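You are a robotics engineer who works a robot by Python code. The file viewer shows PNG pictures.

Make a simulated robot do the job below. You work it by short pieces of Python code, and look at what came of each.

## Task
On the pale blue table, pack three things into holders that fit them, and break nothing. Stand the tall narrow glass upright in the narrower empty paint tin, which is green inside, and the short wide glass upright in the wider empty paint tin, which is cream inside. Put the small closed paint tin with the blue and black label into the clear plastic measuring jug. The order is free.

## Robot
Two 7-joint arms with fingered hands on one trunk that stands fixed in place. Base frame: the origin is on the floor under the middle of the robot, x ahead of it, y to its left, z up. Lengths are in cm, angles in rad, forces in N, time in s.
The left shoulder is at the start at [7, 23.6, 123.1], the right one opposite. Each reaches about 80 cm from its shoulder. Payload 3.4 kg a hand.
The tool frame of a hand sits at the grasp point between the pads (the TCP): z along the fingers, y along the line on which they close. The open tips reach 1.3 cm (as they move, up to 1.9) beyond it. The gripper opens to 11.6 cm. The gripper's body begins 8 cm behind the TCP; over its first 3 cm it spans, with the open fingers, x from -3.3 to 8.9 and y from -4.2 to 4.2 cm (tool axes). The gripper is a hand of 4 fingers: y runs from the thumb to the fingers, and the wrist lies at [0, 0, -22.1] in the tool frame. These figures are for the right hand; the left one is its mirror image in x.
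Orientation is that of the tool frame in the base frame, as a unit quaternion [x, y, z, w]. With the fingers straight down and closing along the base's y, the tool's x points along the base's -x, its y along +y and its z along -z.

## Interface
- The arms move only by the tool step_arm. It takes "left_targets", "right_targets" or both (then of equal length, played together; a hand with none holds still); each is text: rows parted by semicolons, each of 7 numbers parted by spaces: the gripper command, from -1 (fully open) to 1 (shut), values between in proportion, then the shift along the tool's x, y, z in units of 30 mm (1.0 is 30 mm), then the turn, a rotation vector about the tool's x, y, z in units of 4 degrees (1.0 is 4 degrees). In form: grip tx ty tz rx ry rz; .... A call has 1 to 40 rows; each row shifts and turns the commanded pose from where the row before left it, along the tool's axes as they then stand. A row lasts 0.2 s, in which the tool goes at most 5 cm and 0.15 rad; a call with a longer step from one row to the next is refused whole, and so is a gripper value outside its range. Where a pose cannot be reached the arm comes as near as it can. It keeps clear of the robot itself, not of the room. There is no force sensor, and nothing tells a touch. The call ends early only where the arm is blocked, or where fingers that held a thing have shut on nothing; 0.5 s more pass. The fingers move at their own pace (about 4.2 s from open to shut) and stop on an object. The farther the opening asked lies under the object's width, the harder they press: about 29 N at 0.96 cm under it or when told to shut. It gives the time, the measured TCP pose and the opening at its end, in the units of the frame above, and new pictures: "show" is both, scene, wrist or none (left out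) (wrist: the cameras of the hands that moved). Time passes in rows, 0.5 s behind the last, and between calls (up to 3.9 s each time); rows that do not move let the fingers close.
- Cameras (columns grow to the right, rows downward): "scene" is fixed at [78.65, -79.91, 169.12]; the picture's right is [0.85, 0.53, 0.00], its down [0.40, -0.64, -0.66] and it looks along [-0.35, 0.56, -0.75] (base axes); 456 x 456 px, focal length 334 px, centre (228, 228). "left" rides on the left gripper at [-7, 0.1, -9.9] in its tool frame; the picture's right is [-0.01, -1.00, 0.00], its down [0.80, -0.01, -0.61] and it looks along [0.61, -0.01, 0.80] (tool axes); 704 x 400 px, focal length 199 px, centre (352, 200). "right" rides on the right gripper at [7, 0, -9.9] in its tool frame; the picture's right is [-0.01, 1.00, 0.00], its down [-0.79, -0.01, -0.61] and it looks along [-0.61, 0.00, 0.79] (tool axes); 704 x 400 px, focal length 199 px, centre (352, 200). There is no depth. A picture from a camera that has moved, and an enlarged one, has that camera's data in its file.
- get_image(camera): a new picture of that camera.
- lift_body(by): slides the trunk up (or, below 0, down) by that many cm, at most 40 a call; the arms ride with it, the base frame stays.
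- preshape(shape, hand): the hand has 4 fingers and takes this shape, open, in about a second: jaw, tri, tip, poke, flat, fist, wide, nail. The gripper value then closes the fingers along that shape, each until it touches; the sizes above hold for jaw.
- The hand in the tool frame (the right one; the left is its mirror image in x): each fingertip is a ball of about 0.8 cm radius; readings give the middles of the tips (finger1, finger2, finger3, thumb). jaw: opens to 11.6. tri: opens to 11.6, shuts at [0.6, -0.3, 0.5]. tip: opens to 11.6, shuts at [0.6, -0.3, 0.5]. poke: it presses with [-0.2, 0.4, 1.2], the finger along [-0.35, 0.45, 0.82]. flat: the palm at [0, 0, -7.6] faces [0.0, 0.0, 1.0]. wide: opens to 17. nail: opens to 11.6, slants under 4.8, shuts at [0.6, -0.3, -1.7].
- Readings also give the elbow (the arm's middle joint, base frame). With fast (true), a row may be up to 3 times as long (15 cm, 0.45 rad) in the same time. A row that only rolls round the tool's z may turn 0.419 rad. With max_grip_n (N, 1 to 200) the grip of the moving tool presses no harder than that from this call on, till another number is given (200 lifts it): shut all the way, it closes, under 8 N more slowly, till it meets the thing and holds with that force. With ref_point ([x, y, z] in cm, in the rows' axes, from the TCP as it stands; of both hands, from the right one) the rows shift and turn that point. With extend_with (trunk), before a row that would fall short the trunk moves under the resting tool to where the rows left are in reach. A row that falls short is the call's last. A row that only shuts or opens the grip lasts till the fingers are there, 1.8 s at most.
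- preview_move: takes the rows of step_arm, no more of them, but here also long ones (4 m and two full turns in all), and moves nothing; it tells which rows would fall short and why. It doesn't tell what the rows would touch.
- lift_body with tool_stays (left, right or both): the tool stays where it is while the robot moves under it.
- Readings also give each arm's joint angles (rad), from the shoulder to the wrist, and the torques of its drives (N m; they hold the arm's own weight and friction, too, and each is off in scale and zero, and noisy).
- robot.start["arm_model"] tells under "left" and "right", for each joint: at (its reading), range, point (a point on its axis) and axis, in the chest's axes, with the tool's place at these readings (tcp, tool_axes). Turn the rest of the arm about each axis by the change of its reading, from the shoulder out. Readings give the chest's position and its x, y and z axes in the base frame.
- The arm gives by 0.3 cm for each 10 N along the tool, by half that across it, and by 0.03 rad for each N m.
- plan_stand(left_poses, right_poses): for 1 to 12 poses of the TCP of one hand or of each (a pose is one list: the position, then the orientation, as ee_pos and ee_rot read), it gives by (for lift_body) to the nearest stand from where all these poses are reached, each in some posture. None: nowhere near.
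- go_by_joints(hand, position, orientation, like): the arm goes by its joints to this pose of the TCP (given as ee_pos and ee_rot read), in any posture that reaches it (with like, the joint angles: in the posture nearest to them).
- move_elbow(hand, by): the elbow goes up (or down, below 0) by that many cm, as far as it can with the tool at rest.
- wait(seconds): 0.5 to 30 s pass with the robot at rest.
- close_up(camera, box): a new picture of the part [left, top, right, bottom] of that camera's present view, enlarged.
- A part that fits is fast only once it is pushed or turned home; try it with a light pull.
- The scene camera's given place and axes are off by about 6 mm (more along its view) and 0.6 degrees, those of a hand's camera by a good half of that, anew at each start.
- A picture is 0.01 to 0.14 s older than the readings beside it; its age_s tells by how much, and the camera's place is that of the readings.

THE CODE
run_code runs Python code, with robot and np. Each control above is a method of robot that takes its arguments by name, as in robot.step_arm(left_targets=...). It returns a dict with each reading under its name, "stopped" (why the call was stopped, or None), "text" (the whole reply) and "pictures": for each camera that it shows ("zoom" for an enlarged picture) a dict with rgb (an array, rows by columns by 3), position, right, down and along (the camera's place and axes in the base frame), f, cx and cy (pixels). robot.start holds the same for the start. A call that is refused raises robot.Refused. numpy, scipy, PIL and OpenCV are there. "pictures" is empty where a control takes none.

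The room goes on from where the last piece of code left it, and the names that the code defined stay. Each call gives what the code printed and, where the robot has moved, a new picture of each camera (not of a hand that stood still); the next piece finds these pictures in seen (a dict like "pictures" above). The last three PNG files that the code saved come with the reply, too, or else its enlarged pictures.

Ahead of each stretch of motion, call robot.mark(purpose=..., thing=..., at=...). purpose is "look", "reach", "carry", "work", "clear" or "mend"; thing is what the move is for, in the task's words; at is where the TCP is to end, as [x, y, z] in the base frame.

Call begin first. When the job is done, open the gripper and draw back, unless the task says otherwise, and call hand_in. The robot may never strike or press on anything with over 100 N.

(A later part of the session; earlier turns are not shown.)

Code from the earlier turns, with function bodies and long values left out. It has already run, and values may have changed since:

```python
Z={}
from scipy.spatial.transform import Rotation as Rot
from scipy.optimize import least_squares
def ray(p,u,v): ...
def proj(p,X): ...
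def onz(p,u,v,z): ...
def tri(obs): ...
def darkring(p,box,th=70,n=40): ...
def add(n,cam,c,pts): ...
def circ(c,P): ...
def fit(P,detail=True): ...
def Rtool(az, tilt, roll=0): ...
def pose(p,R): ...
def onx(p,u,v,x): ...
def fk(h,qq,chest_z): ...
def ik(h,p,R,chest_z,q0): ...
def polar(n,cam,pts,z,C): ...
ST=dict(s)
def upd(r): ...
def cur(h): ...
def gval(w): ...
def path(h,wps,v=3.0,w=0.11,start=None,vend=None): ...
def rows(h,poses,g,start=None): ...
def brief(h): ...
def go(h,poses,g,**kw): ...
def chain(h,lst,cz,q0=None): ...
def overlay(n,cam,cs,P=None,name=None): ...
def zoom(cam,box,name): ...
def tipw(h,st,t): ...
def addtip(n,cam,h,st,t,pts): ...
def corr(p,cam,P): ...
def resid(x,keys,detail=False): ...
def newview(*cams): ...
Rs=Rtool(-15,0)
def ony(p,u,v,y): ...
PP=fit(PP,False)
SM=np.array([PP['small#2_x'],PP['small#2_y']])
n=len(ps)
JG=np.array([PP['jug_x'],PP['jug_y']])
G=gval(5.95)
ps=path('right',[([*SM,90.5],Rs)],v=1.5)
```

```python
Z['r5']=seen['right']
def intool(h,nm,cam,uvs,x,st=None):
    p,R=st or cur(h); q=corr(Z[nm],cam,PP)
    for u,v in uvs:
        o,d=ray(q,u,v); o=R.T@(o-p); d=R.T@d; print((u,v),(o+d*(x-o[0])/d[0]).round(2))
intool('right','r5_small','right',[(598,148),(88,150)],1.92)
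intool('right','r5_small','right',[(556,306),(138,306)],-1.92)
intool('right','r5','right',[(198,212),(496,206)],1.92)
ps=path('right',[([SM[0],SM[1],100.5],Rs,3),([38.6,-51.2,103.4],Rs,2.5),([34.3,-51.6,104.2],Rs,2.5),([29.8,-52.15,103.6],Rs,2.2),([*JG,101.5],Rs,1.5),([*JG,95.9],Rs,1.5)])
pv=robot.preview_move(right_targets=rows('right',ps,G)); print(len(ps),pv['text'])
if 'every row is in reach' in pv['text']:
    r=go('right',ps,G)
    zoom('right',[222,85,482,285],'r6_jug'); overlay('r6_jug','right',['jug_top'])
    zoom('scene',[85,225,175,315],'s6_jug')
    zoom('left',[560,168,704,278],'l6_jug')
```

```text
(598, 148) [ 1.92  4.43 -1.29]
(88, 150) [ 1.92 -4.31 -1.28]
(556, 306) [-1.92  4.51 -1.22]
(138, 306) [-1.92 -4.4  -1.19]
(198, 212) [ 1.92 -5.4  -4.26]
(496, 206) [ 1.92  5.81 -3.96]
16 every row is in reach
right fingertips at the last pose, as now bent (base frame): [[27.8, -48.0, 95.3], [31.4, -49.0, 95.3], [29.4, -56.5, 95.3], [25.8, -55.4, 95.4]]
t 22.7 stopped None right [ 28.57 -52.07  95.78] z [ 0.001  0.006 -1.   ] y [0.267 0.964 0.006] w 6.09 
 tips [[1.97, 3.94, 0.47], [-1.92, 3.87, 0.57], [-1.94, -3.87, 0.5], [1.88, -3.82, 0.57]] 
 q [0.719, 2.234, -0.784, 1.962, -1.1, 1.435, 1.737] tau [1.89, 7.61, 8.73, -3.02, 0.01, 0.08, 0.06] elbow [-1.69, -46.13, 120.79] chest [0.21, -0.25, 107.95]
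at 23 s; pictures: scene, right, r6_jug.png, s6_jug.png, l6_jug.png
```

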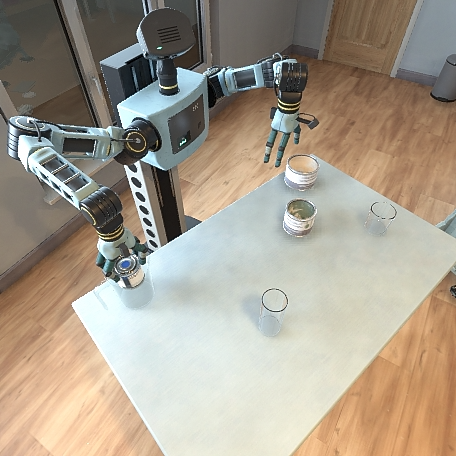

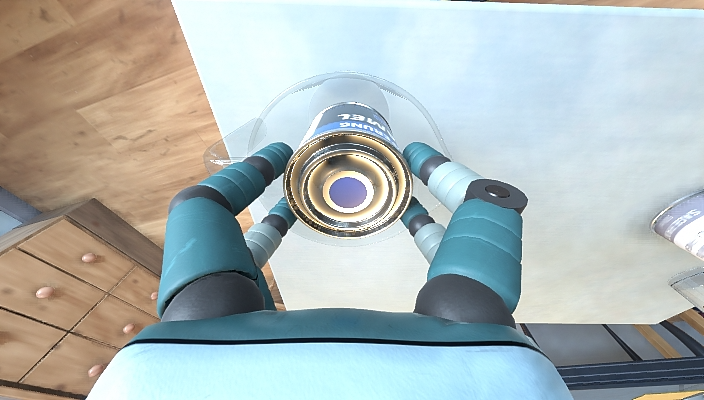

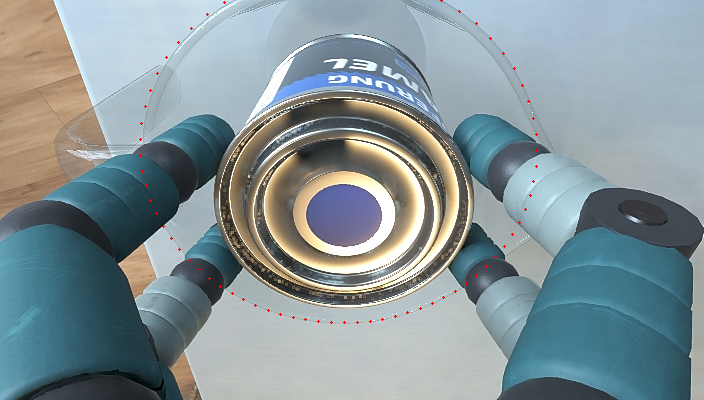

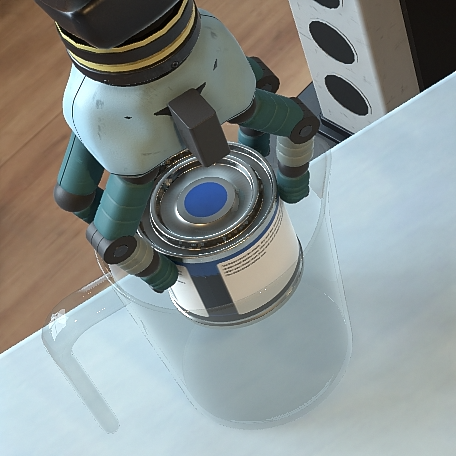

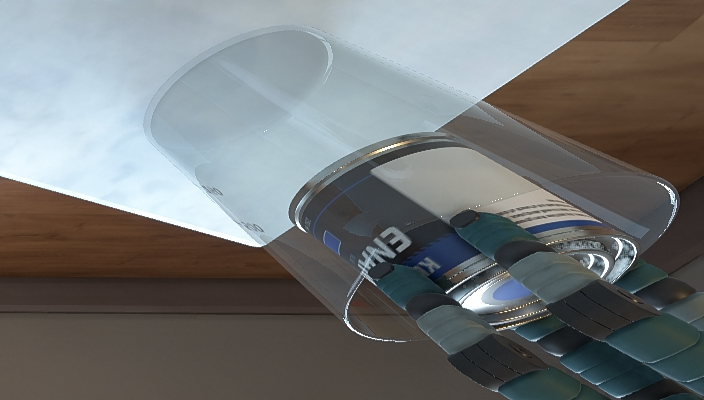

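```python
ps=path('right',[([28.55,-52.2,93.35],Rs)],v=1.0)
r=go('right',ps,G)
zoom('right',[202,75,502,295],'r7_jug'); overlay('r7_jug','right',['jug_top'])
zoom('scene',[85,225,175,315],'s7_jug')
zoom('left',[560,168,704,278],'l7_jug')
```

```text
t 23.9 stopped None right [ 28.5  -52.48  93.42] z [ 0.004 -0.001 -1.   ] y [0.258 0.966 0.001] w 6.07 
 tips [[1.97, 3.94, 0.47], [-1.92, 3.87, 0.57], [-1.88, -3.75, 0.46], [1.88, -3.82, 0.57]] 
 q [0.716, 2.229, -0.846, 1.99, -1.134, 1.363, 1.733] tau [1.8, 8.57, 7.74, -2.8, -0.28, 0.19, 0.02] elbow [-1.79, -46.45, 120.42] chest [0.21, -0.21, 107.96]
at 24 s; pictures: scene, right, r7_jug.png, s7_jug.png, l7_jug.png
```

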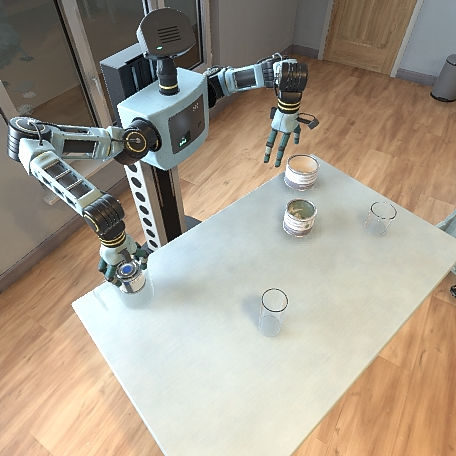

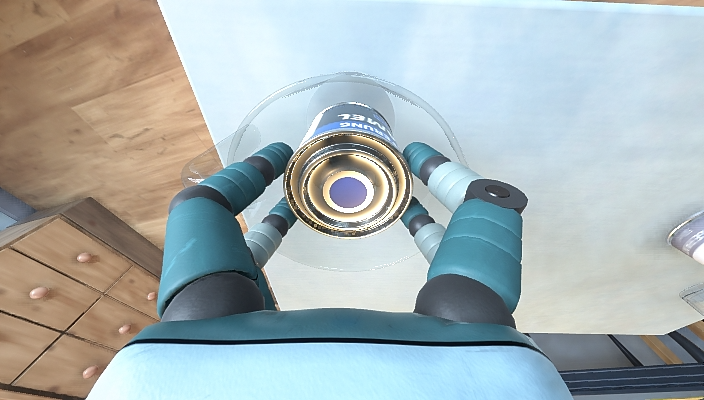

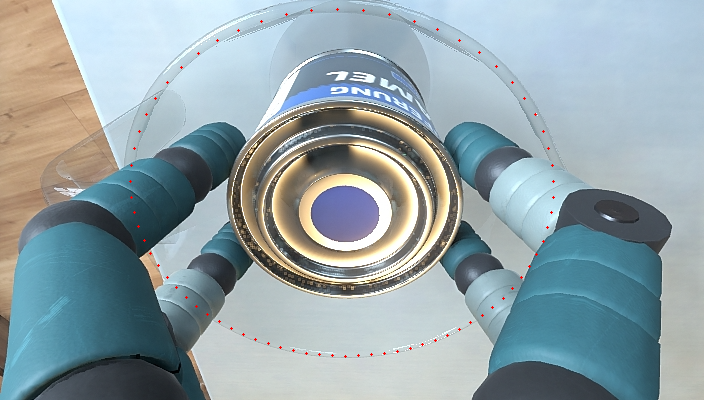

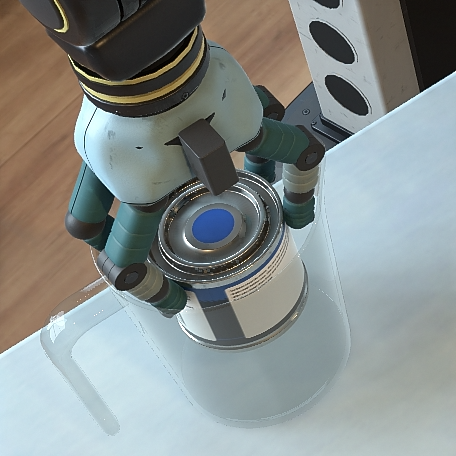

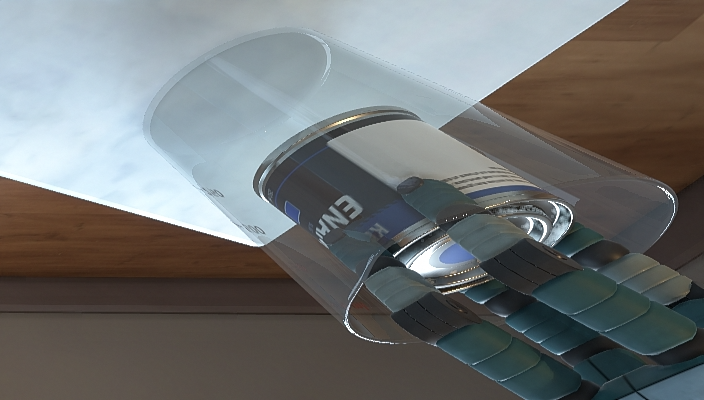

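```python
EST={}
def meas(h): return np.array(ST[h+'_ee_pos'],float),Rot.from_quat(ST[h+'_ee_rot']).as_matrix()
def cur(h): return EST.get(h) or meas(h)
def go(h,poses,g,**kw):
    r=upd(robot.step_arm(**{h+'_targets':rows(h,poses,g)},**kw))
    p,R=meas(h); pt,Rt=poses[-1]; dr=Rot.from_matrix(Rt.T@R).as_rotvec()
    if r['stopped'] is None and np.linalg.norm(p-pt)<0.6 and np.linalg.norm(dr)<0.03:
        EST[h]=(pt+0.3*(p-pt),Rt@Rot.from_rotvec(0.3*dr).as_matrix())
    else: EST.pop(h,None); print('OFF TARGET',r['text'][:300])
    print('meas',p,'err',(p-pt).round(2),np.degrees(dr).round(1)); brief(h); return r
EST['right']=(np.array([28.52,-52.42,93.4]),Rs)
ps=path('right',[([28.58,-52.17,93.15],Rs)],v=1.0)
r=go('right',ps,G,max_grip_n=2)
zoom('right',[202,75,502,295],'r8_jug'); overlay('r8_jug','right',['jug_top'])
zoom('scene',[85,225,175,315],'s8_jug')
zoom('left',[560,168,704,278],'l8_jug')
```

```text
meas [ 28.5  -52.27  93.41] err [-0.08 -0.1   0.26] [-0.  -0.3 -0.1]
t 24.6 stopped None right [ 28.556 -52.2    93.228] z [ 0.002 -0.    -1.   ] y [0.259 0.966 0.   ] w 6.07 
 tips [[1.9, 3.82, 0.5], [-1.92, 3.87, 0.57], [-1.89, -3.92, 0.58], [1.95, -3.81, 0.37]] 
 q [0.712, 2.225, -0.845, 1.993, -1.138, 1.36, 1.74] tau [0.64, 6.44, 5.23, -1.65, 0.37, 0.35, 0.0] elbow [-1.35, -46.36, 120.54] chest [0.28, -0.26, 108.08]
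at 25 s; pictures: scene, r8_jug.png, s8_jug.png, l8_jug.png
```

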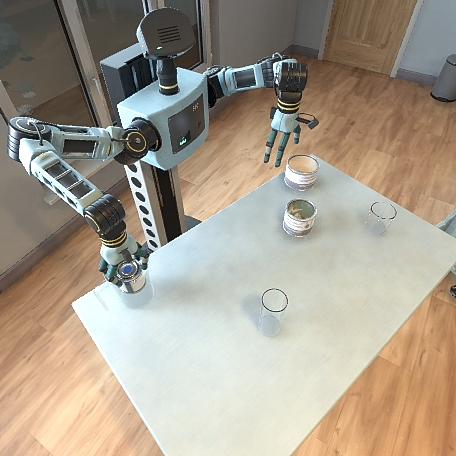

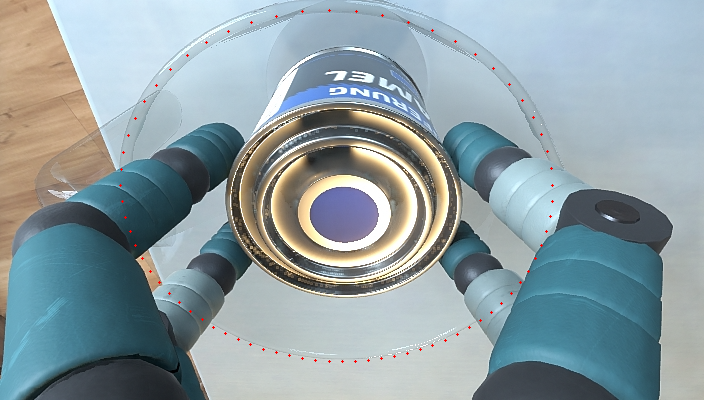

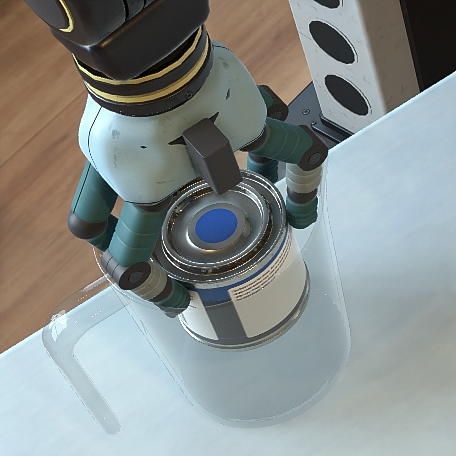

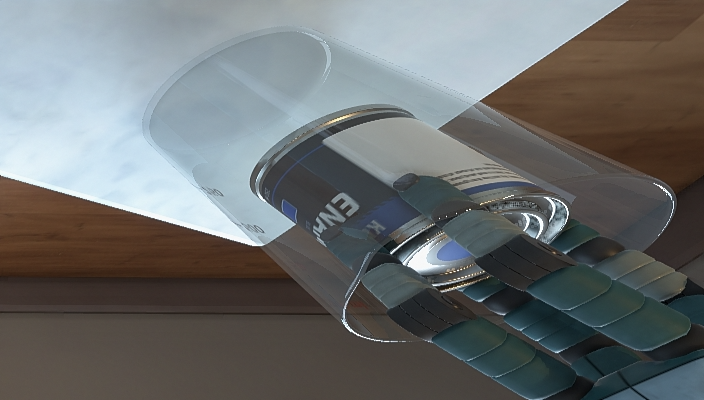

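```python
ps=path('right',[([28.56,-52.24,93.65],Rs)],v=1.0); ps+=[ps[-1]]*3
r=go('right',ps,G,max_grip_n=1.5)
zoom('right',[202,75,502,295],'r8_jug'); overlay('r8_jug','right',['jug_top'])
zoom('scene',[85,225,175,315],'s8_jug')
```

```text
meas [ 28.58 -52.1   93.48] err [ 0.02  0.14 -0.17] [ 0.3  0.2 -0.1]
t 25.7 stopped None right [ 28.566 -52.198  93.599] z [-0.001 -0.001 -1.   ] y [ 0.258  0.966 -0.001] w 6.14 
 tips [[1.89, 3.86, 0.49], [-1.88, 4.08, 0.46], [-1.89, -3.92, 0.58], [1.95, -3.81, 0.37]] 
 q [0.703, 2.224, -0.833, 1.993, -1.138, 1.37, 1.747] tau [2.92, 8.62, 9.02, -2.98, 0.03, 0.16, 0.02] elbow [-1.09, -46.79, 120.5] chest [0.11, -0.17, 108.02]
at 26 s; pictures: scene, r8_jug.png, s8_jug.png
```

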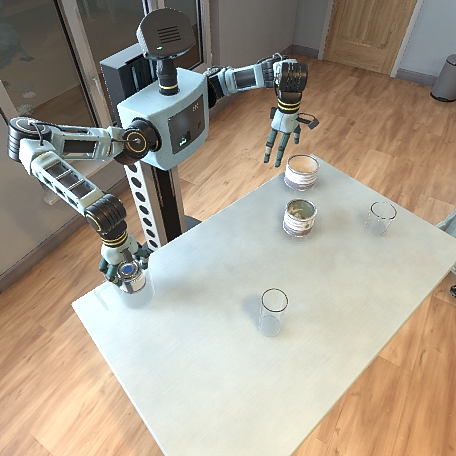

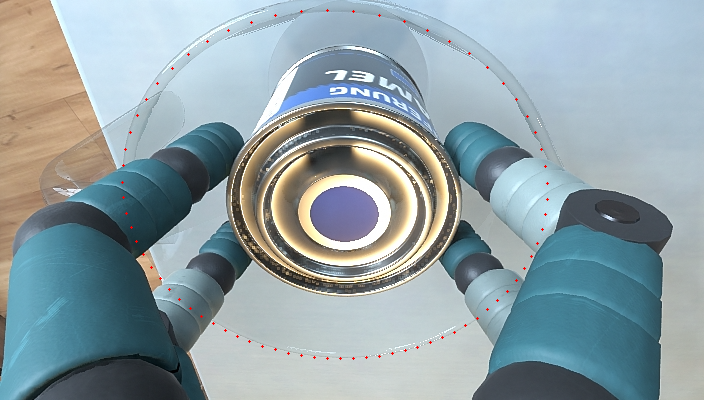

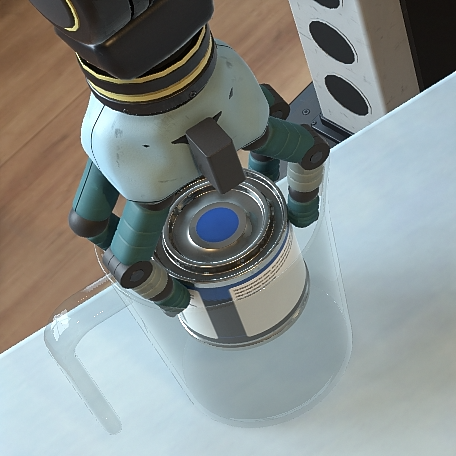

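```python
robot.mark(purpose='clear',thing='small closed paint tin',at=[*JG,101])
ps=[cur('right')]*3
r=go('right',ps,gval(6.35))
zoom('right',[202,45,502,295],'r9_jug'); overlay('r9_jug','right',['jug_top'])
zoom('scene',[85,225,175,315],'s9_jug')
```

```text
meas [ 28.74 -52.11  93.4 ] err [ 0.17  0.09 -0.2 ] [ 0.2  0.1 -0. ]
t 26.5 stopped None right [ 28.6182 -52.1716  93.5393] z [-0.002 -0.002 -1.   ] y [ 0.258  0.966 -0.002] w 6.19 
 tips [[1.89, 3.86, 0.49], [-1.88, 4.08, 0.46], [-1.89, -3.92, 0.58], [1.84, -3.88, 0.34]] 
 q [0.705, 2.225, -0.834, 1.995, -1.136, 1.368, 1.745] tau [1.46, 7.5, 7.42, -2.88, -0.07, 0.36, 0.04] elbow [-1.09, -46.79, 120.5] chest [0.11, -0.13, 108.03]
at 27 s; pictures: scene, r9_jug.png, s9_jug.png
```

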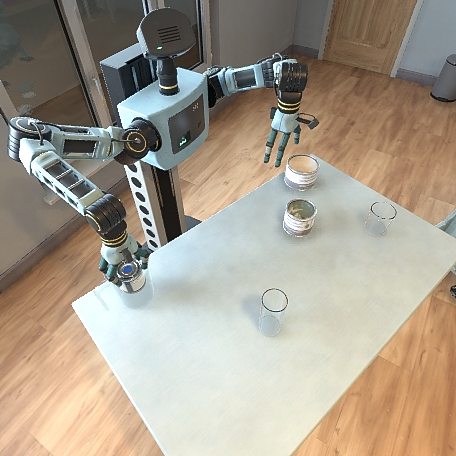

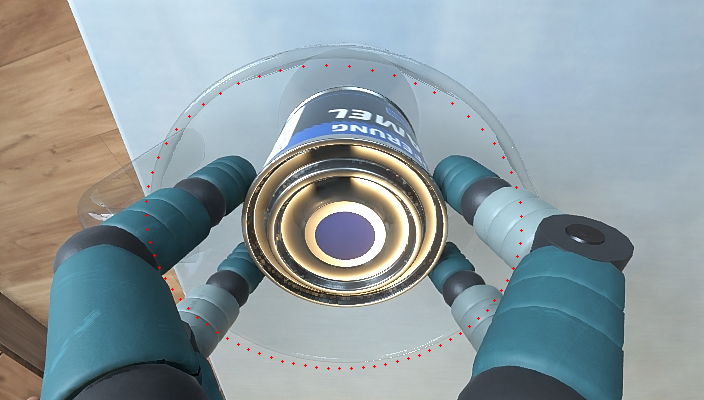

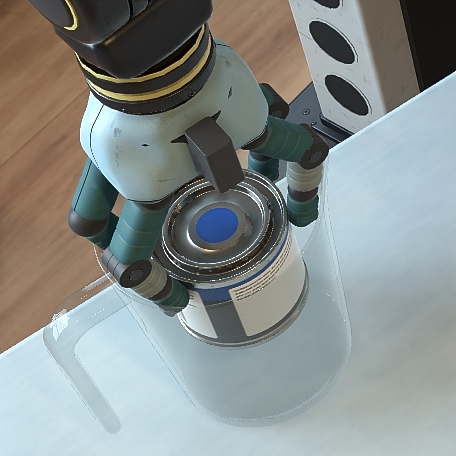

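```python
ps=path('right',[([28.5,-52.2,94.15],Rs)],v=0.3)
r=go('right',ps,gval(6.35))
zoom('right',[202,45,502,295],'r9_jug'); overlay('r9_jug','right',['jug_top'])
zoom('scene',[85,225,175,315],'s9_jug')
```

```text
meas [ 28.57 -52.12  94.21] err [0.07 0.08 0.06] [ 0.3  0.2 -0.1]
t 27.8 stopped None right [ 28.521 -52.176  94.168] z [-0.001 -0.001 -1.   ] y [ 0.258  0.966 -0.001] w 6.38 
 tips [[1.87, 3.99, 0.52], [-1.88, 4.08, 0.46], [-1.88, -3.97, 0.48], [1.79, -4.03, 0.35]] 
 q [0.707, 2.229, -0.82, 1.984, -1.127, 1.386, 1.738] tau [1.89, 8.11, 7.43, -3.19, -0.08, 0.4, -0.02] elbow [-1.27, -46.65, 120.86] chest [0.23, -0.27, 108.08]
at 28 s; pictures: scene, right, r9_jug.png, s9_jug.png
```

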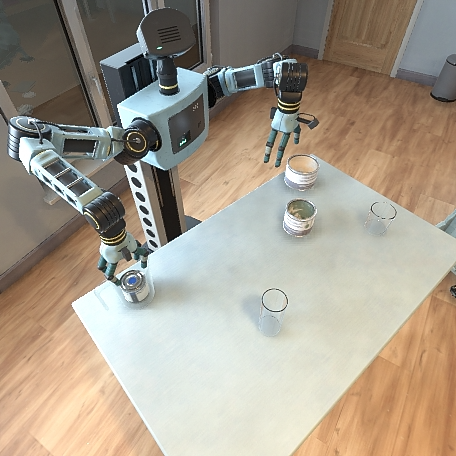

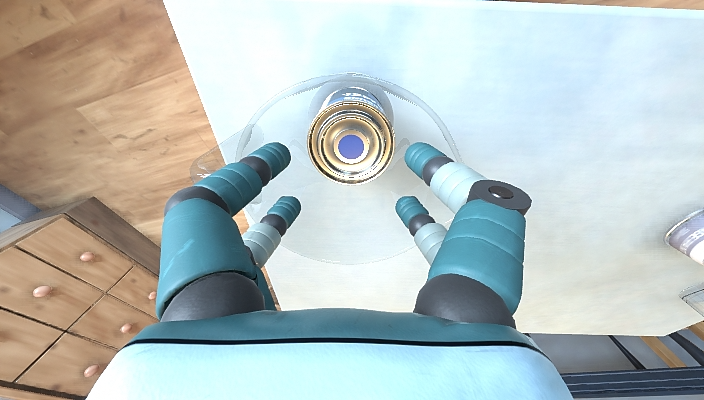

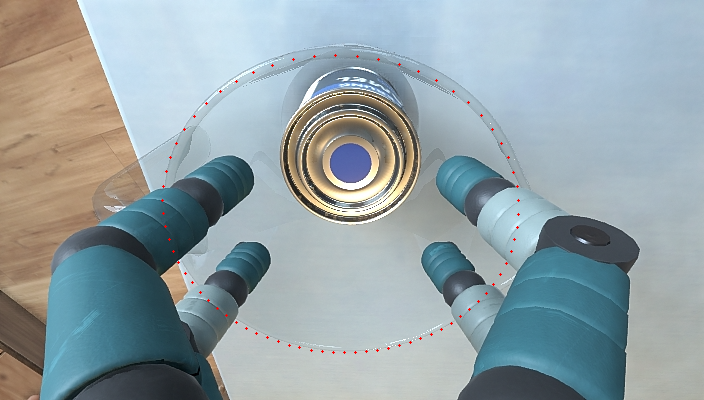

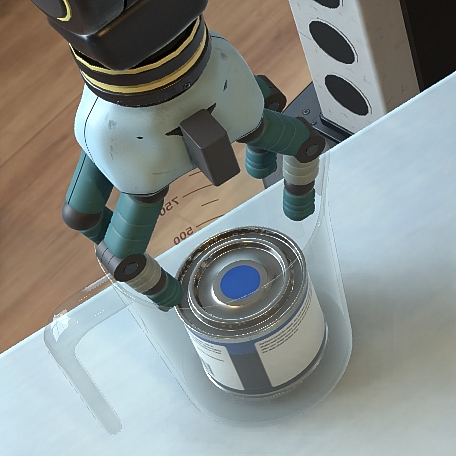

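```python
def fitcirc(items,r,c0,free_r=False):
    def f(x):
        out=[]
        for n,cam,pts in items:
            q=corr(Z[n],cam,PP)
            out+=[np.linalg.norm(onz(q,u,v,x[2])[:2]-x[:2])-(x[3] if free_r else r) for u,v in pts]
        return out
    s_=least_squares(f,list(c0)+([r] if free_r else [])); return s_.x.round(2),s_.fun.round(2)
print(fitcirc([('r9_jug','right',[(280,155),(420,155),(350,224),(350,90)])],3.69,[28.5,-52,88]))
TG=np.array([PP['tall_x'],PP['tall_y']]); GR=np.array([PP['green_x'],PP['green_y']])
Rt=Rtool(-16,20)
def tcp_for(mid,R): return np.array(mid,float)-0.5*R[:,2]
Tg=tcp_for([*TG,93.3],Rt); Tpre=tcp_for([TG[0]-1.2,TG[1]+.35,99.3],Rt)
w1=[([28.5,-52.2,98],Rs,2),([33,-51,103],Rs,3.5),([56,-42,104],Rtool(-16,16),3.8),(Tpre,Rt,2.5)]
ps=path('right',w1); print(len(ps))
Rg=Rtool(15,20)
ext=[(Tg,Rt),(Tg+[-1,0,11],Rt),(tcp_for([*GR,104.5],Rg),Rg),(tcp_for([*GR,93.5],Rg),Rg)]
print(robot.preview_move(right_targets=rows('right',ps+ext,0))['text'])
```

```text
(array([ 28.53, -52.09,  87.85]), array([ 0.01,  0.01, -0.01, -0.01]))
17
right hand would fall short: row 20, 21 (row 20: joint 1, 2 at its end (1 is at the shoulder); short by 16.8 cm and 0.244 rad; the last pose is in reach with the trunk moved by 15.0 cm; with extend_with the robot looks for a place from which the rows are in reach)
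right fingertips at the last pose, as now bent (base frame): [[54.7, 1.5, 92.8], [58.2, 2.4, 94.1], [60.3, -5.3, 94.1], [56.8, -6.3, 92.9]]
at 28 s; pictures: scene
```

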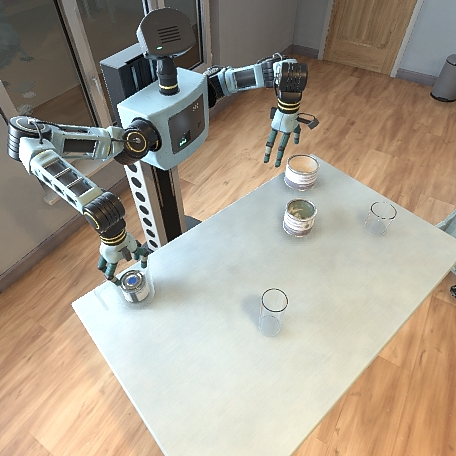

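```python
qa,e=ik('right',np.array([30,-52,103.]),Rs,108,np.array(ST['right_joint angles']))
Tpre=tcp_for([TG[0]-2.2,TG[1]+.6,102.2],Rt)
qb,e=ik('right',Tpre,Rt,108,np.array([1.68,0.8,-1.3,1.05,-1.8,1.64,2.05])); print(qa.round(2),qb.round(2),e)
for a in np.linspace(0,1,9):
    p,R,pts=fk('right',qa+(qb-qa)*a,108); print(p.round(1),R[:,2].round(2),pts[3].round(1))
chain('right',[(Tg.round(1),Rt),((Tg+[-1,0,11]).round(1),Rt),(tcp_for([*GR,104.5],Rg).round(1),Rg),(tcp_for([*GR,93.5],Rg).round(1),Rg)],108,qb)
```

```text
[ 0.6   2.24 -0.52  1.8  -1.01  1.62  1.71] [ 1.75  0.75 -1.31  0.95 -1.85  1.64  2.01] 4.760452715084257e-05
[ 30. -52. 103.] [ 0.  0. -1.] [  0.3 -46.  122.2]
[ 32.5 -54.3 100.6] [ 0.09  0.08 -0.99] [  1.3 -48.7 117.5]
[ 36.  -55.3  97.8] [ 0.16  0.14 -0.98] [  3.8 -50.4 113.3]
[ 40.4 -54.9  95.4] [ 0.19  0.18 -0.96] [  7.4 -51.1 109.9]
[ 45.4 -53.3  93.8] [ 0.21  0.2  -0.96] [ 11.9 -50.7 107.7]
[ 50.7 -50.6  93.6] [ 0.22  0.18 -0.96] [ 16.7 -49.4 106.9]
[ 55.8 -47.2  94.9] [ 0.24  0.13 -0.96] [ 21.4 -47.2 107.5]
[ 60.4 -43.5  97.9] [ 0.27  0.03 -0.96] [ 25.5 -44.1 109.4]
[ 64.2 -39.7 102.7] [ 0.33 -0.09 -0.94] [ 28.6 -40.3 112.4]
108 [ 66.4 -40.3  93.8] [ 1.59  0.74 -1.34  0.91 -1.86  1.46  2.  ] 0.0 [ 29.2 -40.  108.9]
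108 [ 65.4 -40.3 104.8] [ 1.81  0.64 -1.32  0.74 -1.86  1.65  1.91] 0.0 [ 29.9 -37.8 114.1]
108 [ 57.5  -2.1 105. ] [ 1.78  0.22 -1.28  1.22 -1.73  1.69  2.29] 0.0 [ 33.7 -27.  114.3]
108 [57.5 -2.1 94. ] [ 1.59  0.31 -1.38  1.4  -1.84  1.53  2.39] 0.0 [ 34.1 -29.3 109. ]
at 28 s; pictures: none, as the robot has not moved
```

```python
qa,e=ik('right',np.array([28.6,-52.2,101.]),Rs,108,np.array(ST['right_joint angles']))
for pm,tl in [([42,-48,104.],8),([46,-46.5,104.],10),([46,-48,105.],15)]:
    Rm=Rtool(-15,tl)
    qm,e=ik('right',np.array(pm),Rm,108,qa+(qb-qa)*0.65); print(pm,qm.round(2),e)
    print([fk('right',qa+(qm-qa)*a,108)[0].round(1).tolist() for a in np.linspace(0,1,6)])
```

```text
[42, -48, 104.0] [ 1.8   1.44 -1.25  1.64 -1.56  1.99  2.03] 0.0005122054875957778
[[28.6, -52.2, 101.0], [29.6, -52.8, 99.4], [31.9, -52.5, 98.3], [35.1, -51.3, 98.4], [38.7, -49.7, 100.3], [42.0, -48.0, 104.0]]
[46, -46.5, 104.0] [ 1.58  1.3  -1.01  1.56 -1.67  1.99  2.05] 6.013471108389476e-05
[[28.6, -52.2, 101.0], [30.6, -52.9, 99.5], [33.7, -52.6, 98.5], [37.7, -51.4, 98.7], [42.0, -49.3, 100.5], [46.0, -46.5, 104.0]]
[46, -48, 105.0] [ 1.57  1.35 -0.98  1.59 -1.69  1.93  2.02] 5.9696530758463397e-05
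[[28.6, -52.2, 101.0], [30.7, -53.1, 99.8], [33.8, -53.0, 99.1], [37.7, -52.1, 99.5], [42.0, -50.4, 101.4], [46.0, -48.0, 105.0]]
at 28 s; pictures: none, as the robot has not moved
```

```python
robot.mark(purpose='clear',thing='small closed paint tin',at=[29,-52.1,103])
ps=path('right',[([28.5,-52.2,98],Rs,2),([29,-52.1,103],Rs,3)])
g=[gval(6.35) if p[2]<98 else gval(7.6) for p,R in ps]
r=go('right',ps,g,max_grip_n=14)
robot.mark(purpose='reach',thing='tall narrow glass',at=[float(a) for a in Tg])
Rm=Rtool(-15,15)
r=upd(robot.go_by_joints(hand='right',position=[46,-48,105.],orientation=pose([0,0,0],Rm)[3:],like=[1.57,1.35,-1.0,1.59,-1.69,1.9,2.02])); EST.pop('right'); brief('right')
Tpre=tcp_for([TG[0]-0.6,TG[1]+.15,99.0],Rt)
ps=path('right',[([60,-42,103.5],Rtool(-16,19),3.5),(Tpre,Rt,2.5)])
pv=robot.preview_move(right_targets=rows('right',ps+ext,gval(7.6))); print(pv['text'])
if 'every row is in reach' in pv['text']:
    r=go('right',ps,gval(7.6))
    zoom('right',[262,90,442,230],'r10_tall'); overlay('r10_tall','right',['tall_top','tall_bot'])
    zoom('scene',[232,262,312,342],'s10_tall')
```

```text
meas [ 28.76 -52.08 103.1 ] err [-0.24  0.02  0.1 ] [-0.1 -0.1 -0.1]
t 29.6 stopped None right [ 28.928 -52.094 103.03 ] z [ 0.001  0.001 -1.   ] y [0.258 0.966 0.001] w 7.62 
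 tips [[1.76, 4.52, 0.53], [-1.89, 4.5, 0.44], [-1.86, -4.63, 0.52], [1.89, -4.62, 0.44]] 
 q [0.682, 2.243, -0.571, 1.843, -1.023, 1.632, 1.716] tau [1.18, 7.46, 7.47, -3.13, 0.0, 0.1, -0.01] elbow [-1.04, -45.65, 121.62] chest [0.15, -0.09, 108.16]
t 31.5 stopped None right [ 46.   -48.01 105.15] z [ 0.248 -0.065 -0.967] y [0.26  0.966 0.002] w 7.61 
 tips [[1.76, 4.52, 0.53], [-1.89, 4.5, 0.44], [-1.86, -4.63, 0.52], [1.89, -4.62, 0.44]] 
 q [1.539, 1.356, -0.948, 1.607, -1.691, 1.932, 2.023] tau [9.01, 0.58, 7.96, 0.75, 0.0, -0.18, 0.04] elbow [15.17, -49.89, 109.49] chest [0.22, -0.26, 108.19]
right hand would fall short: row 13, 14 (row 13: the arm would meet the other arm; short by 3.4 cm and 0.052 rad; the last pose is in reach with the trunk moved by 15.0 cm; with extend_with the robot looks for a place from which the rows are in reach)
right fingertips at the last pose, as now bent (base frame): [[54.8, 1.9, 92.6], [58.3, 2.8, 93.9], [60.6, -6.0, 93.9], [57.2, -7.0, 92.6]]
at 32 s; pictures: scene, right
```

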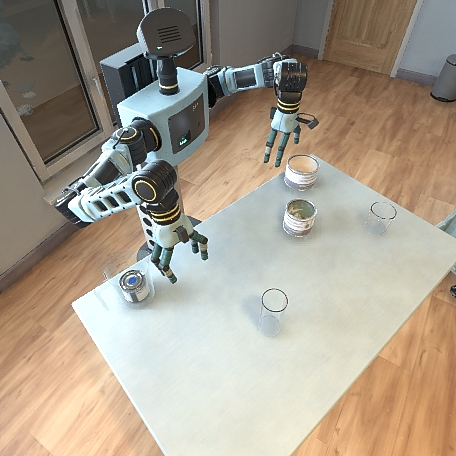

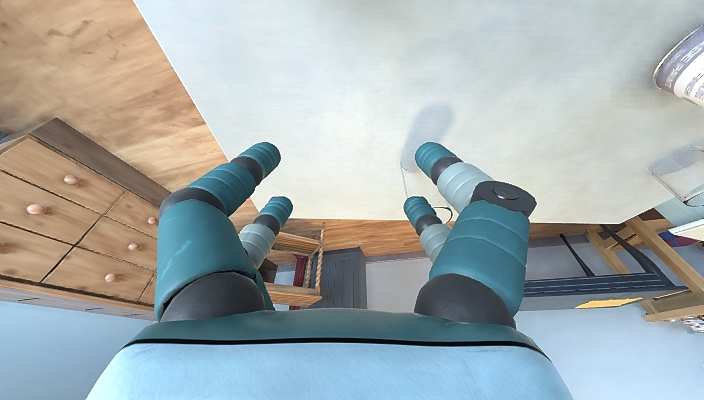

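```python
zoom('right',[614,130,704,215],'r11_short'); overlay('r11_short','right',['short_top','short_bot'])
zoom('right',[614,15,704,115],'r11_green'); overlay('r11_green','right',['green_top','green_bot'])
SG=np.array([PP['short_x'],PP['short_y']]); CR=np.array([PP['cream_x'],PP['cream_y']])
for az in [-9.5,-20,0]:
  for tl in [58,65,72]:
    Rl=Rtool(az,tl); Tl=tcp_for([*SG,86.3],Rl); a=np.array([np.cos(np.radians(az)),np.sin(np.radians(az)),0])
    ps=path('left',[(Tl-14*a+[0,-3,14],Rtool(az,tl*.7),3.5),(Tl-6*a+[0,0,4],Rl,2.5),(Tl,Rl,2)])
    ex=[(Tl+[-3,0,3],Rl),(Tl+[-11,2,3],Rl),(Tl+[-19,3,0],Rl)]
    print(az,tl,len(ps),robot.preview_move(left_targets=rows('left',ps+ex,-1))['text'].split('\n')[0])
```

```text
-9.5 58 18 every row is in reach
-9.5 65 19 left hand would fall short: row 22 (row 22: joint 5 at its end (1 is at the shoulder); short by 5.8 cm and 0.0 rad; another posture of the arm reaches the last pose; with extend_with the robot looks for a place from which the rows are in reach)
-9.5 72 19 left hand would fall short: row 14, 15, 16, 17, 18, 19, 20, 21, 22 (row 14: joint 5 at its end (1 is at the shoulder); short by 0.3 cm and 0.017 rad; another posture of the arm reaches the last pose; with extend_with the robot looks for a place from which the rows are in reach)
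-20 58 18 every row is in reach
-20 65 19 every row is in reach
-20 72 20 every row is in reach
0 58 18 every row is in reach
0 65 19 every row is in reach
0 72 19 left hand would fall short: row 22 (row 22: joint 3, 5 at its end (1 is at the shoulder); short by 6.5 cm and 0.017 rad; another posture of the arm reaches the last pose; with extend_with the robot looks for a place from which the rows are in reach)
at 32 s; pictures: scene, r11_short.png, r11_green.png
```

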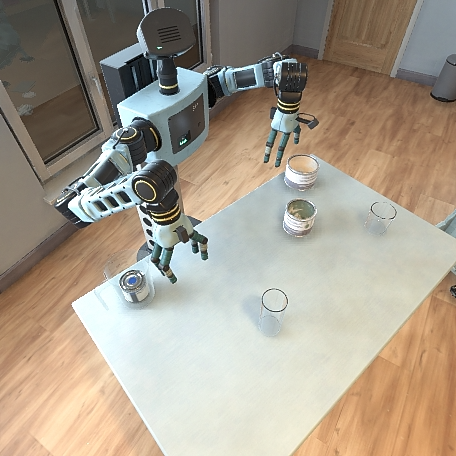

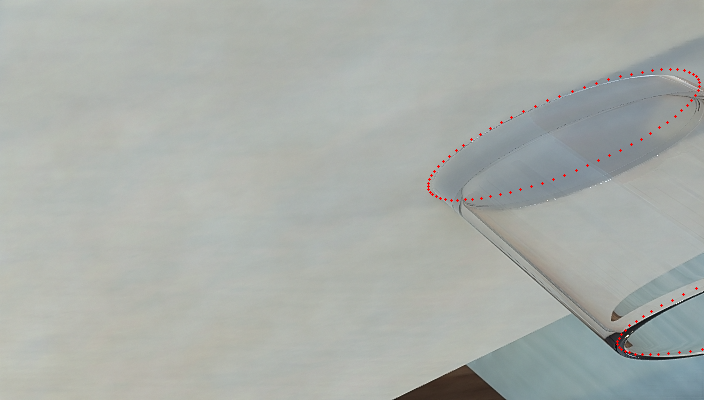

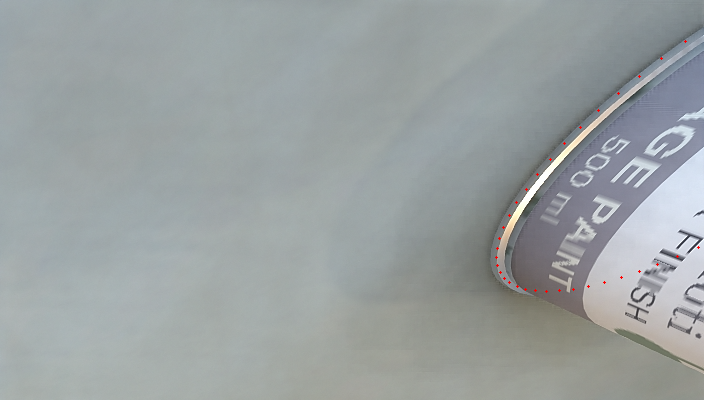

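```python
Rl=Rtool(-8,60); Tl=tcp_for([*SG,86.8],Rl); a=np.array([np.cos(np.radians(-8)),np.sin(np.radians(-8)),0])
SD=np.array([62.2,11.8]); Rd=Rtool(2,60); Rv=Rtool(2,0)
ps=path('left',[(Tl-15*a+[0,-3,14],Rtool(-6,40),3.5),(Tl-5*a+[0,0,3.5],Rl,2.5)])
ex=[(Tl,Rl),(Tl+[-2,0,2.5],Rl),(tcp_for([SD[0]+3,SD[1],89.3],Rd),Rd),(tcp_for([*SD,86.8],Rd),Rd),(tcp_for([*SD,88],Rtool(2,30)),Rtool(2,30)),(tcp_for([*SD,88.9],Rv),Rv),(tcp_for([SD[0]-1.5,SD[1]+.5,99],Rv),Rv),(tcp_for([*CR,99.5],Rv),Rv),(tcp_for([*CR,89.5],Rv),Rv)]
pv=robot.preview_move(left_targets=rows('left',ps+ex,gval(10.2))); print(pv['text'])
if 'every row is in reach' in pv['text']:
    robot.mark(purpose='reach',thing='short wide glass',at=[float(x) for x in Tl])
    r=go('left',ps,gval(10.2))
    zoom('left',[252,70,452,250],'l12_short'); overlay('l12_short','left',['short_top','short_bot'])
    zoom('scene',[325,160,415,250],'s12_short')
```

```text
every row is in reach
left fingertips at the last pose, as now bent (base frame): [[50.2, 27.4, 89.4], [46.4, 27.2, 89.4], [46.8, 14.0, 89.5], [50.6, 14.2, 89.5]]
meas [75.7  12.03 90.42] err [-0.01  0.16 -0.13] [-0.1  0.2 -0. ]
t 35.7 stopped None left [75.70848611 11.91495474 90.511     ] z [ 0.857 -0.12  -0.501] y [0.139 0.99  0.   ] w 10.31 
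 tips [[-1.87, 5.86, 0.48], [1.87, 5.83, 0.49], [1.86, -5.93, 0.59], [-1.97, -5.9, 0.5]] 
 q [1.583, 0.452, -1.803, 1.218, -2.45, 0.653, -0.372] tau [10.21, -0.3, 4.95, 0.11, -0.42, -0.55, 0.03] elbow [32.84, 32.98, 107.83] chest [0.31, -0.0, 108.18]
at 36 s; pictures: scene, left, l12_short.png, s12_short.png
```

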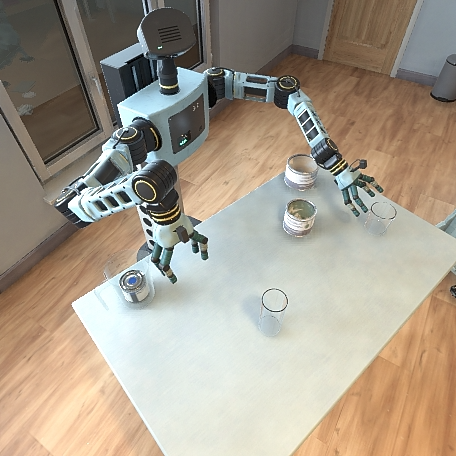

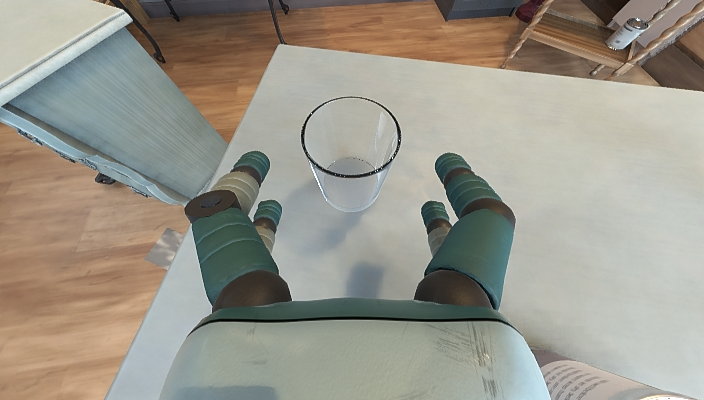

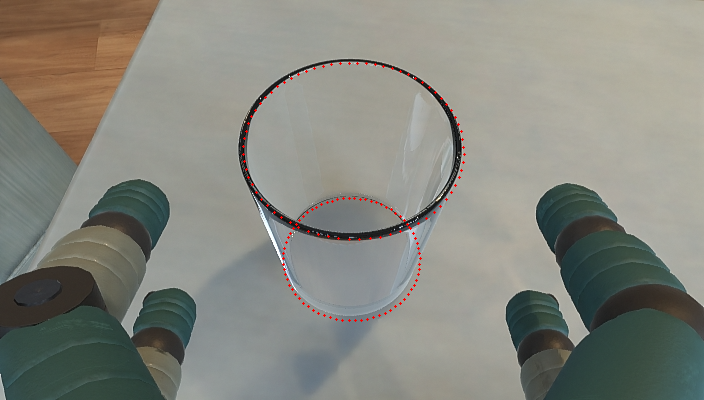

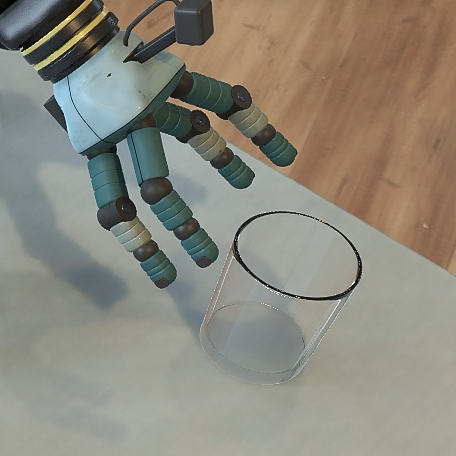

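```python
add('l12_short','left:12','short_top',[(350,60.5),(242,150),(458.5,150),(350,236)])
add('l12_short','left:12','short_bot',[(350,321),(318,313)])
add('r11_short','right:11','short_top',[(621,347),(660,357)])
add('r11_short','right:11','short_bot',[(428,186),(510,117)])
addtip('l12_short','left','left',ST,[-1.9,5.9,.5],[(171,208),(138,179)])
addtip('l12_short','left','left',ST,[-1.9,-5.9,.5],[(536,210),(567,183)])
addtip('l12_short','left','left',ST,[1.9,5.9,.5],[(197,310),(172,288)])
addtip('l12_short','left','left',ST,[1.9,-5.9,.5],[(505,312),(530,290)])
newview('left:12','right:11')
def fit(P,show=()):
    keys=list(P); r=least_squares(resid,[P[k] for k in keys],args=(keys,),loss='soft_l1',f_scale=2,max_nfev=12)
    sd=np.sqrt(np.diag(np.linalg.pinv(r.jac.T@r.jac)))
    print(', '.join(f'{k}={v:.2f}±{s_:.2f}' for k,v,s_ in zip(keys,r.x,sd) if k.startswith(show)))
    return dict(zip(keys,r.x))
PP=fit(PP,('zt','short','cream','left0','left1','left2','left:12'))
```

```text
zt=80.75±0.11, short_x=81.16±0.08, short_y=11.26±0.07, short_h=9.03±0.09, short_rt=3.87±0.03, short_rb=3.70±0.07, cream_x=48.56±0.08, cream_y=20.70±0.09, cream_h=8.37±0.09, cream_rt=6.09±0.03, cream_ri=5.34±0.04, left0=0.21±0.03, left1=0.05±0.04, left2=-0.89±0.08, left:12_0=0.02±0.05, left:12_1=0.00±0.05, left:12_2=-0.00±0.05, left:12_3=0.01±0.10, left:12_4=0.02±0.10, left:12_5=0.00±0.10
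at 36 s; pictures: none, as the robot has not moved
```

```python
SG=np.array([PP['short_x'],PP['short_y']]); Tl=tcp_for([*SG,86.7],Rl)+0.25*a
ps=path('left',[(Tl,Rl,1.8)]); n=len(ps); ps+=[ps[-1]]*2
GL=gval(7.2)
r=go('left',ps,[gval(9.2)]*(n+1)+[GL],max_grip_n=9)
zoom('left',[232,100,472,290],'l13_short'); overlay('l13_short','left',['short_top','short_bot'])
zoom('scene',[335,170,415,250],'s13_short'); overlay('s13_short','scene',['short_top','short_bot'])
```

```text
meas [81.05 11.4  87.12] err [0.07 0.11 0.17] [ 0.1 -0.  -0.3]
t 39.6 stopped None left [80.99755565 11.32064662 87.001     ] z [ 0.858 -0.121 -0.5  ] y [ 0.139  0.99  -0.002] w 7.1 
 tips [[-1.92, 4.36, 0.44], [1.89, 4.18, 0.46], [1.89, -4.2, 0.44], [-1.98, -4.33, 0.57]] 
 q [1.473, 0.175, -1.808, 0.672, -2.218, 0.433, -0.646] tau [11.72, -0.64, 3.36, 0.26, -0.24, -0.77, 0.12] elbow [34.28, 25.64, 104.75] chest [0.35, -0.01, 108.18]
at 40 s; pictures: scene, left, l13_short.png, s13_short.png
```

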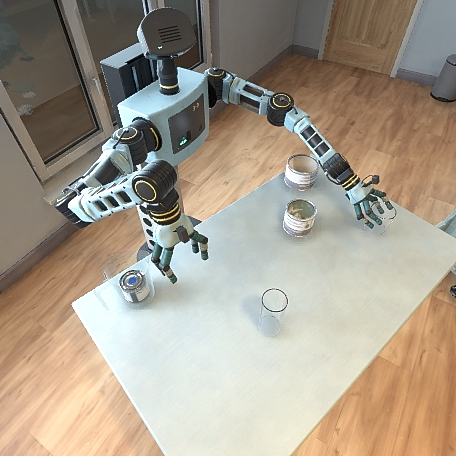

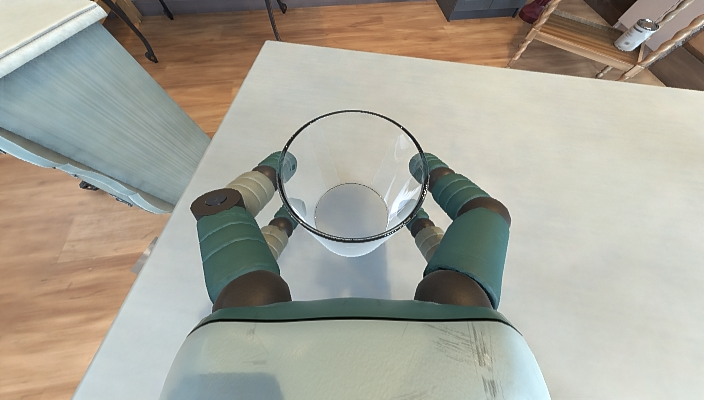

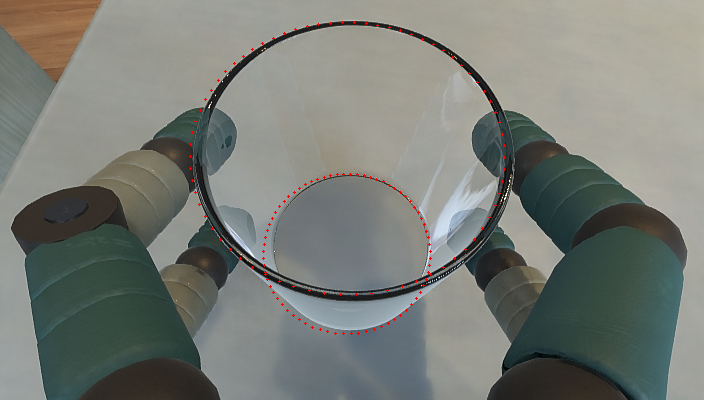

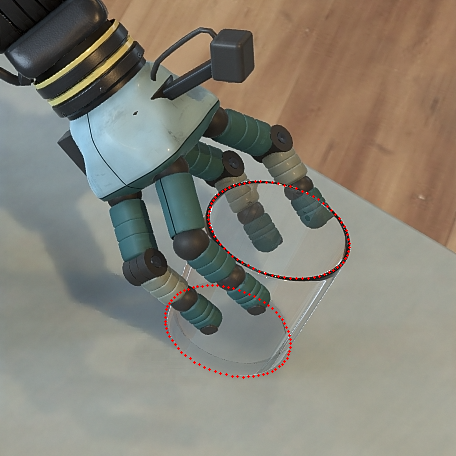

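```python
robot.mark(purpose='carry',thing='short wide glass',at=[float(x) for x in tcp_for([*SD,86.8],Rd)])
Tl0,_=cur('left')
ps=path('left',[(Tl0+[-0.4,0,1.6],Rl,1.0)])
r=go('left',ps,GL)
zoom('left',[232,100,472,290],'l14_short')
zoom('scene',[335,170,415,250],'s14_short'); overlay('s14_short','scene',['short_top','short_bot'])
```

```text
meas [80.55 11.33 88.67] err [-0.05  0.01  0.07] [ 0.1 -0.1 -0.4]
t 41.0 stopped None left [80.58328896 11.32345263 88.6217    ] z [ 0.858 -0.121 -0.499] y [ 0.139  0.99  -0.002] w 7.6 
 tips [[-1.83, 4.45, 0.5], [1.86, 4.4, 0.53], [1.92, -4.41, 0.54], [-1.92, -4.66, 0.48]] 
 q [1.511, 0.223, -1.803, 0.77, -2.246, 0.478, -0.606] tau [11.33, -0.82, 3.92, -0.09, -0.3, -0.66, 0.04] elbow [34.49, 26.79, 105.63] chest [0.36, -0.02, 108.19]
at 41 s; pictures: scene, left, l14_short.png, s14_short.png
```

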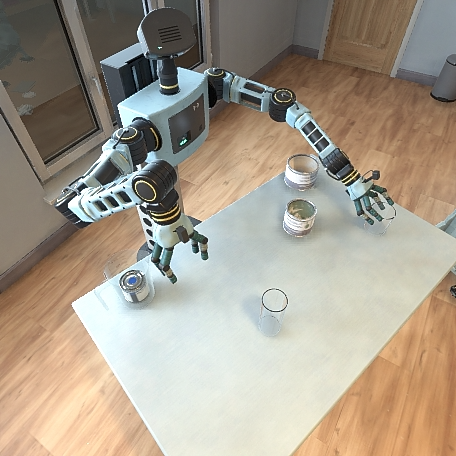

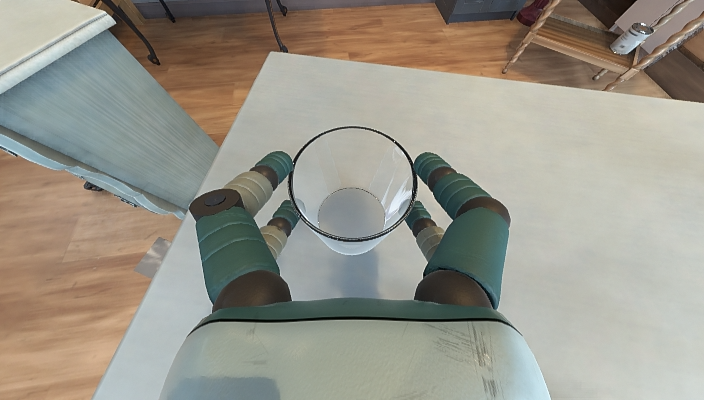

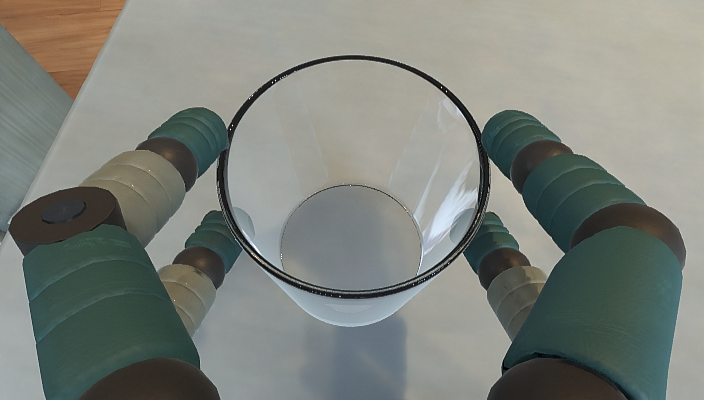

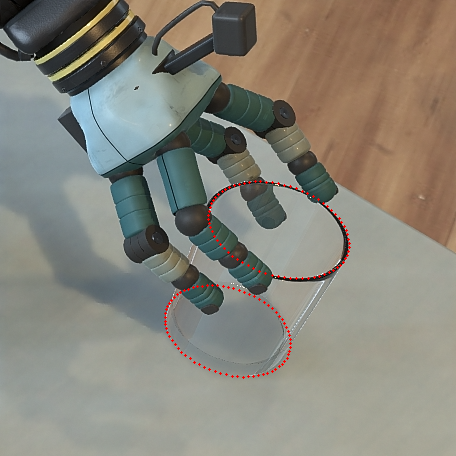

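```python
robot.mark(purpose='mend',thing='short wide glass',at=[float(x) for x in Tl])
Tl=tcp_for([*SG,86.4],Rl)+0.35*a
ps=[cur('left')]+path('left',[(Tl,Rl,1.2)]); n=len(ps); ps+=[ps[-1]]*2
GL=gval(6.55)
r=go('left',ps,[gval(8.1)]*(n+1)+[GL],max_grip_n=10)
zoom('left',[232,100,472,290],'l15_short'); overlay('l15_short','left',['short_top','short_bot'])
zoom('scene',[335,170,415,250],'s15_short'); overlay('s15_short','scene',['short_top','short_bot'])
```

```text
meas [81.14 11.34 86.61] err [ 0.07  0.07 -0.04] [ 0.1 -0.  -0.4]
t 44.2 stopped None left [81.09387442 11.2929045  86.638     ] z [ 0.858 -0.121 -0.5  ] y [ 0.139  0.99  -0.002] w 6.87 
 tips [[-1.92, 4.19, 0.52], [1.94, 4.22, 0.51], [1.95, -4.15, 0.53], [-1.78, -4.18, 0.57]] 
 q [1.464, 0.164, -1.805, 0.648, -2.208, 0.424, -0.661] tau [11.6, -0.01, 3.33, 0.01, -0.36, -0.58, 0.12] elbow [34.21, 25.15, 104.46] chest [0.34, -0.04, 108.18]
at 44 s; pictures: scene, left, l15_short.png, s15_short.png
```

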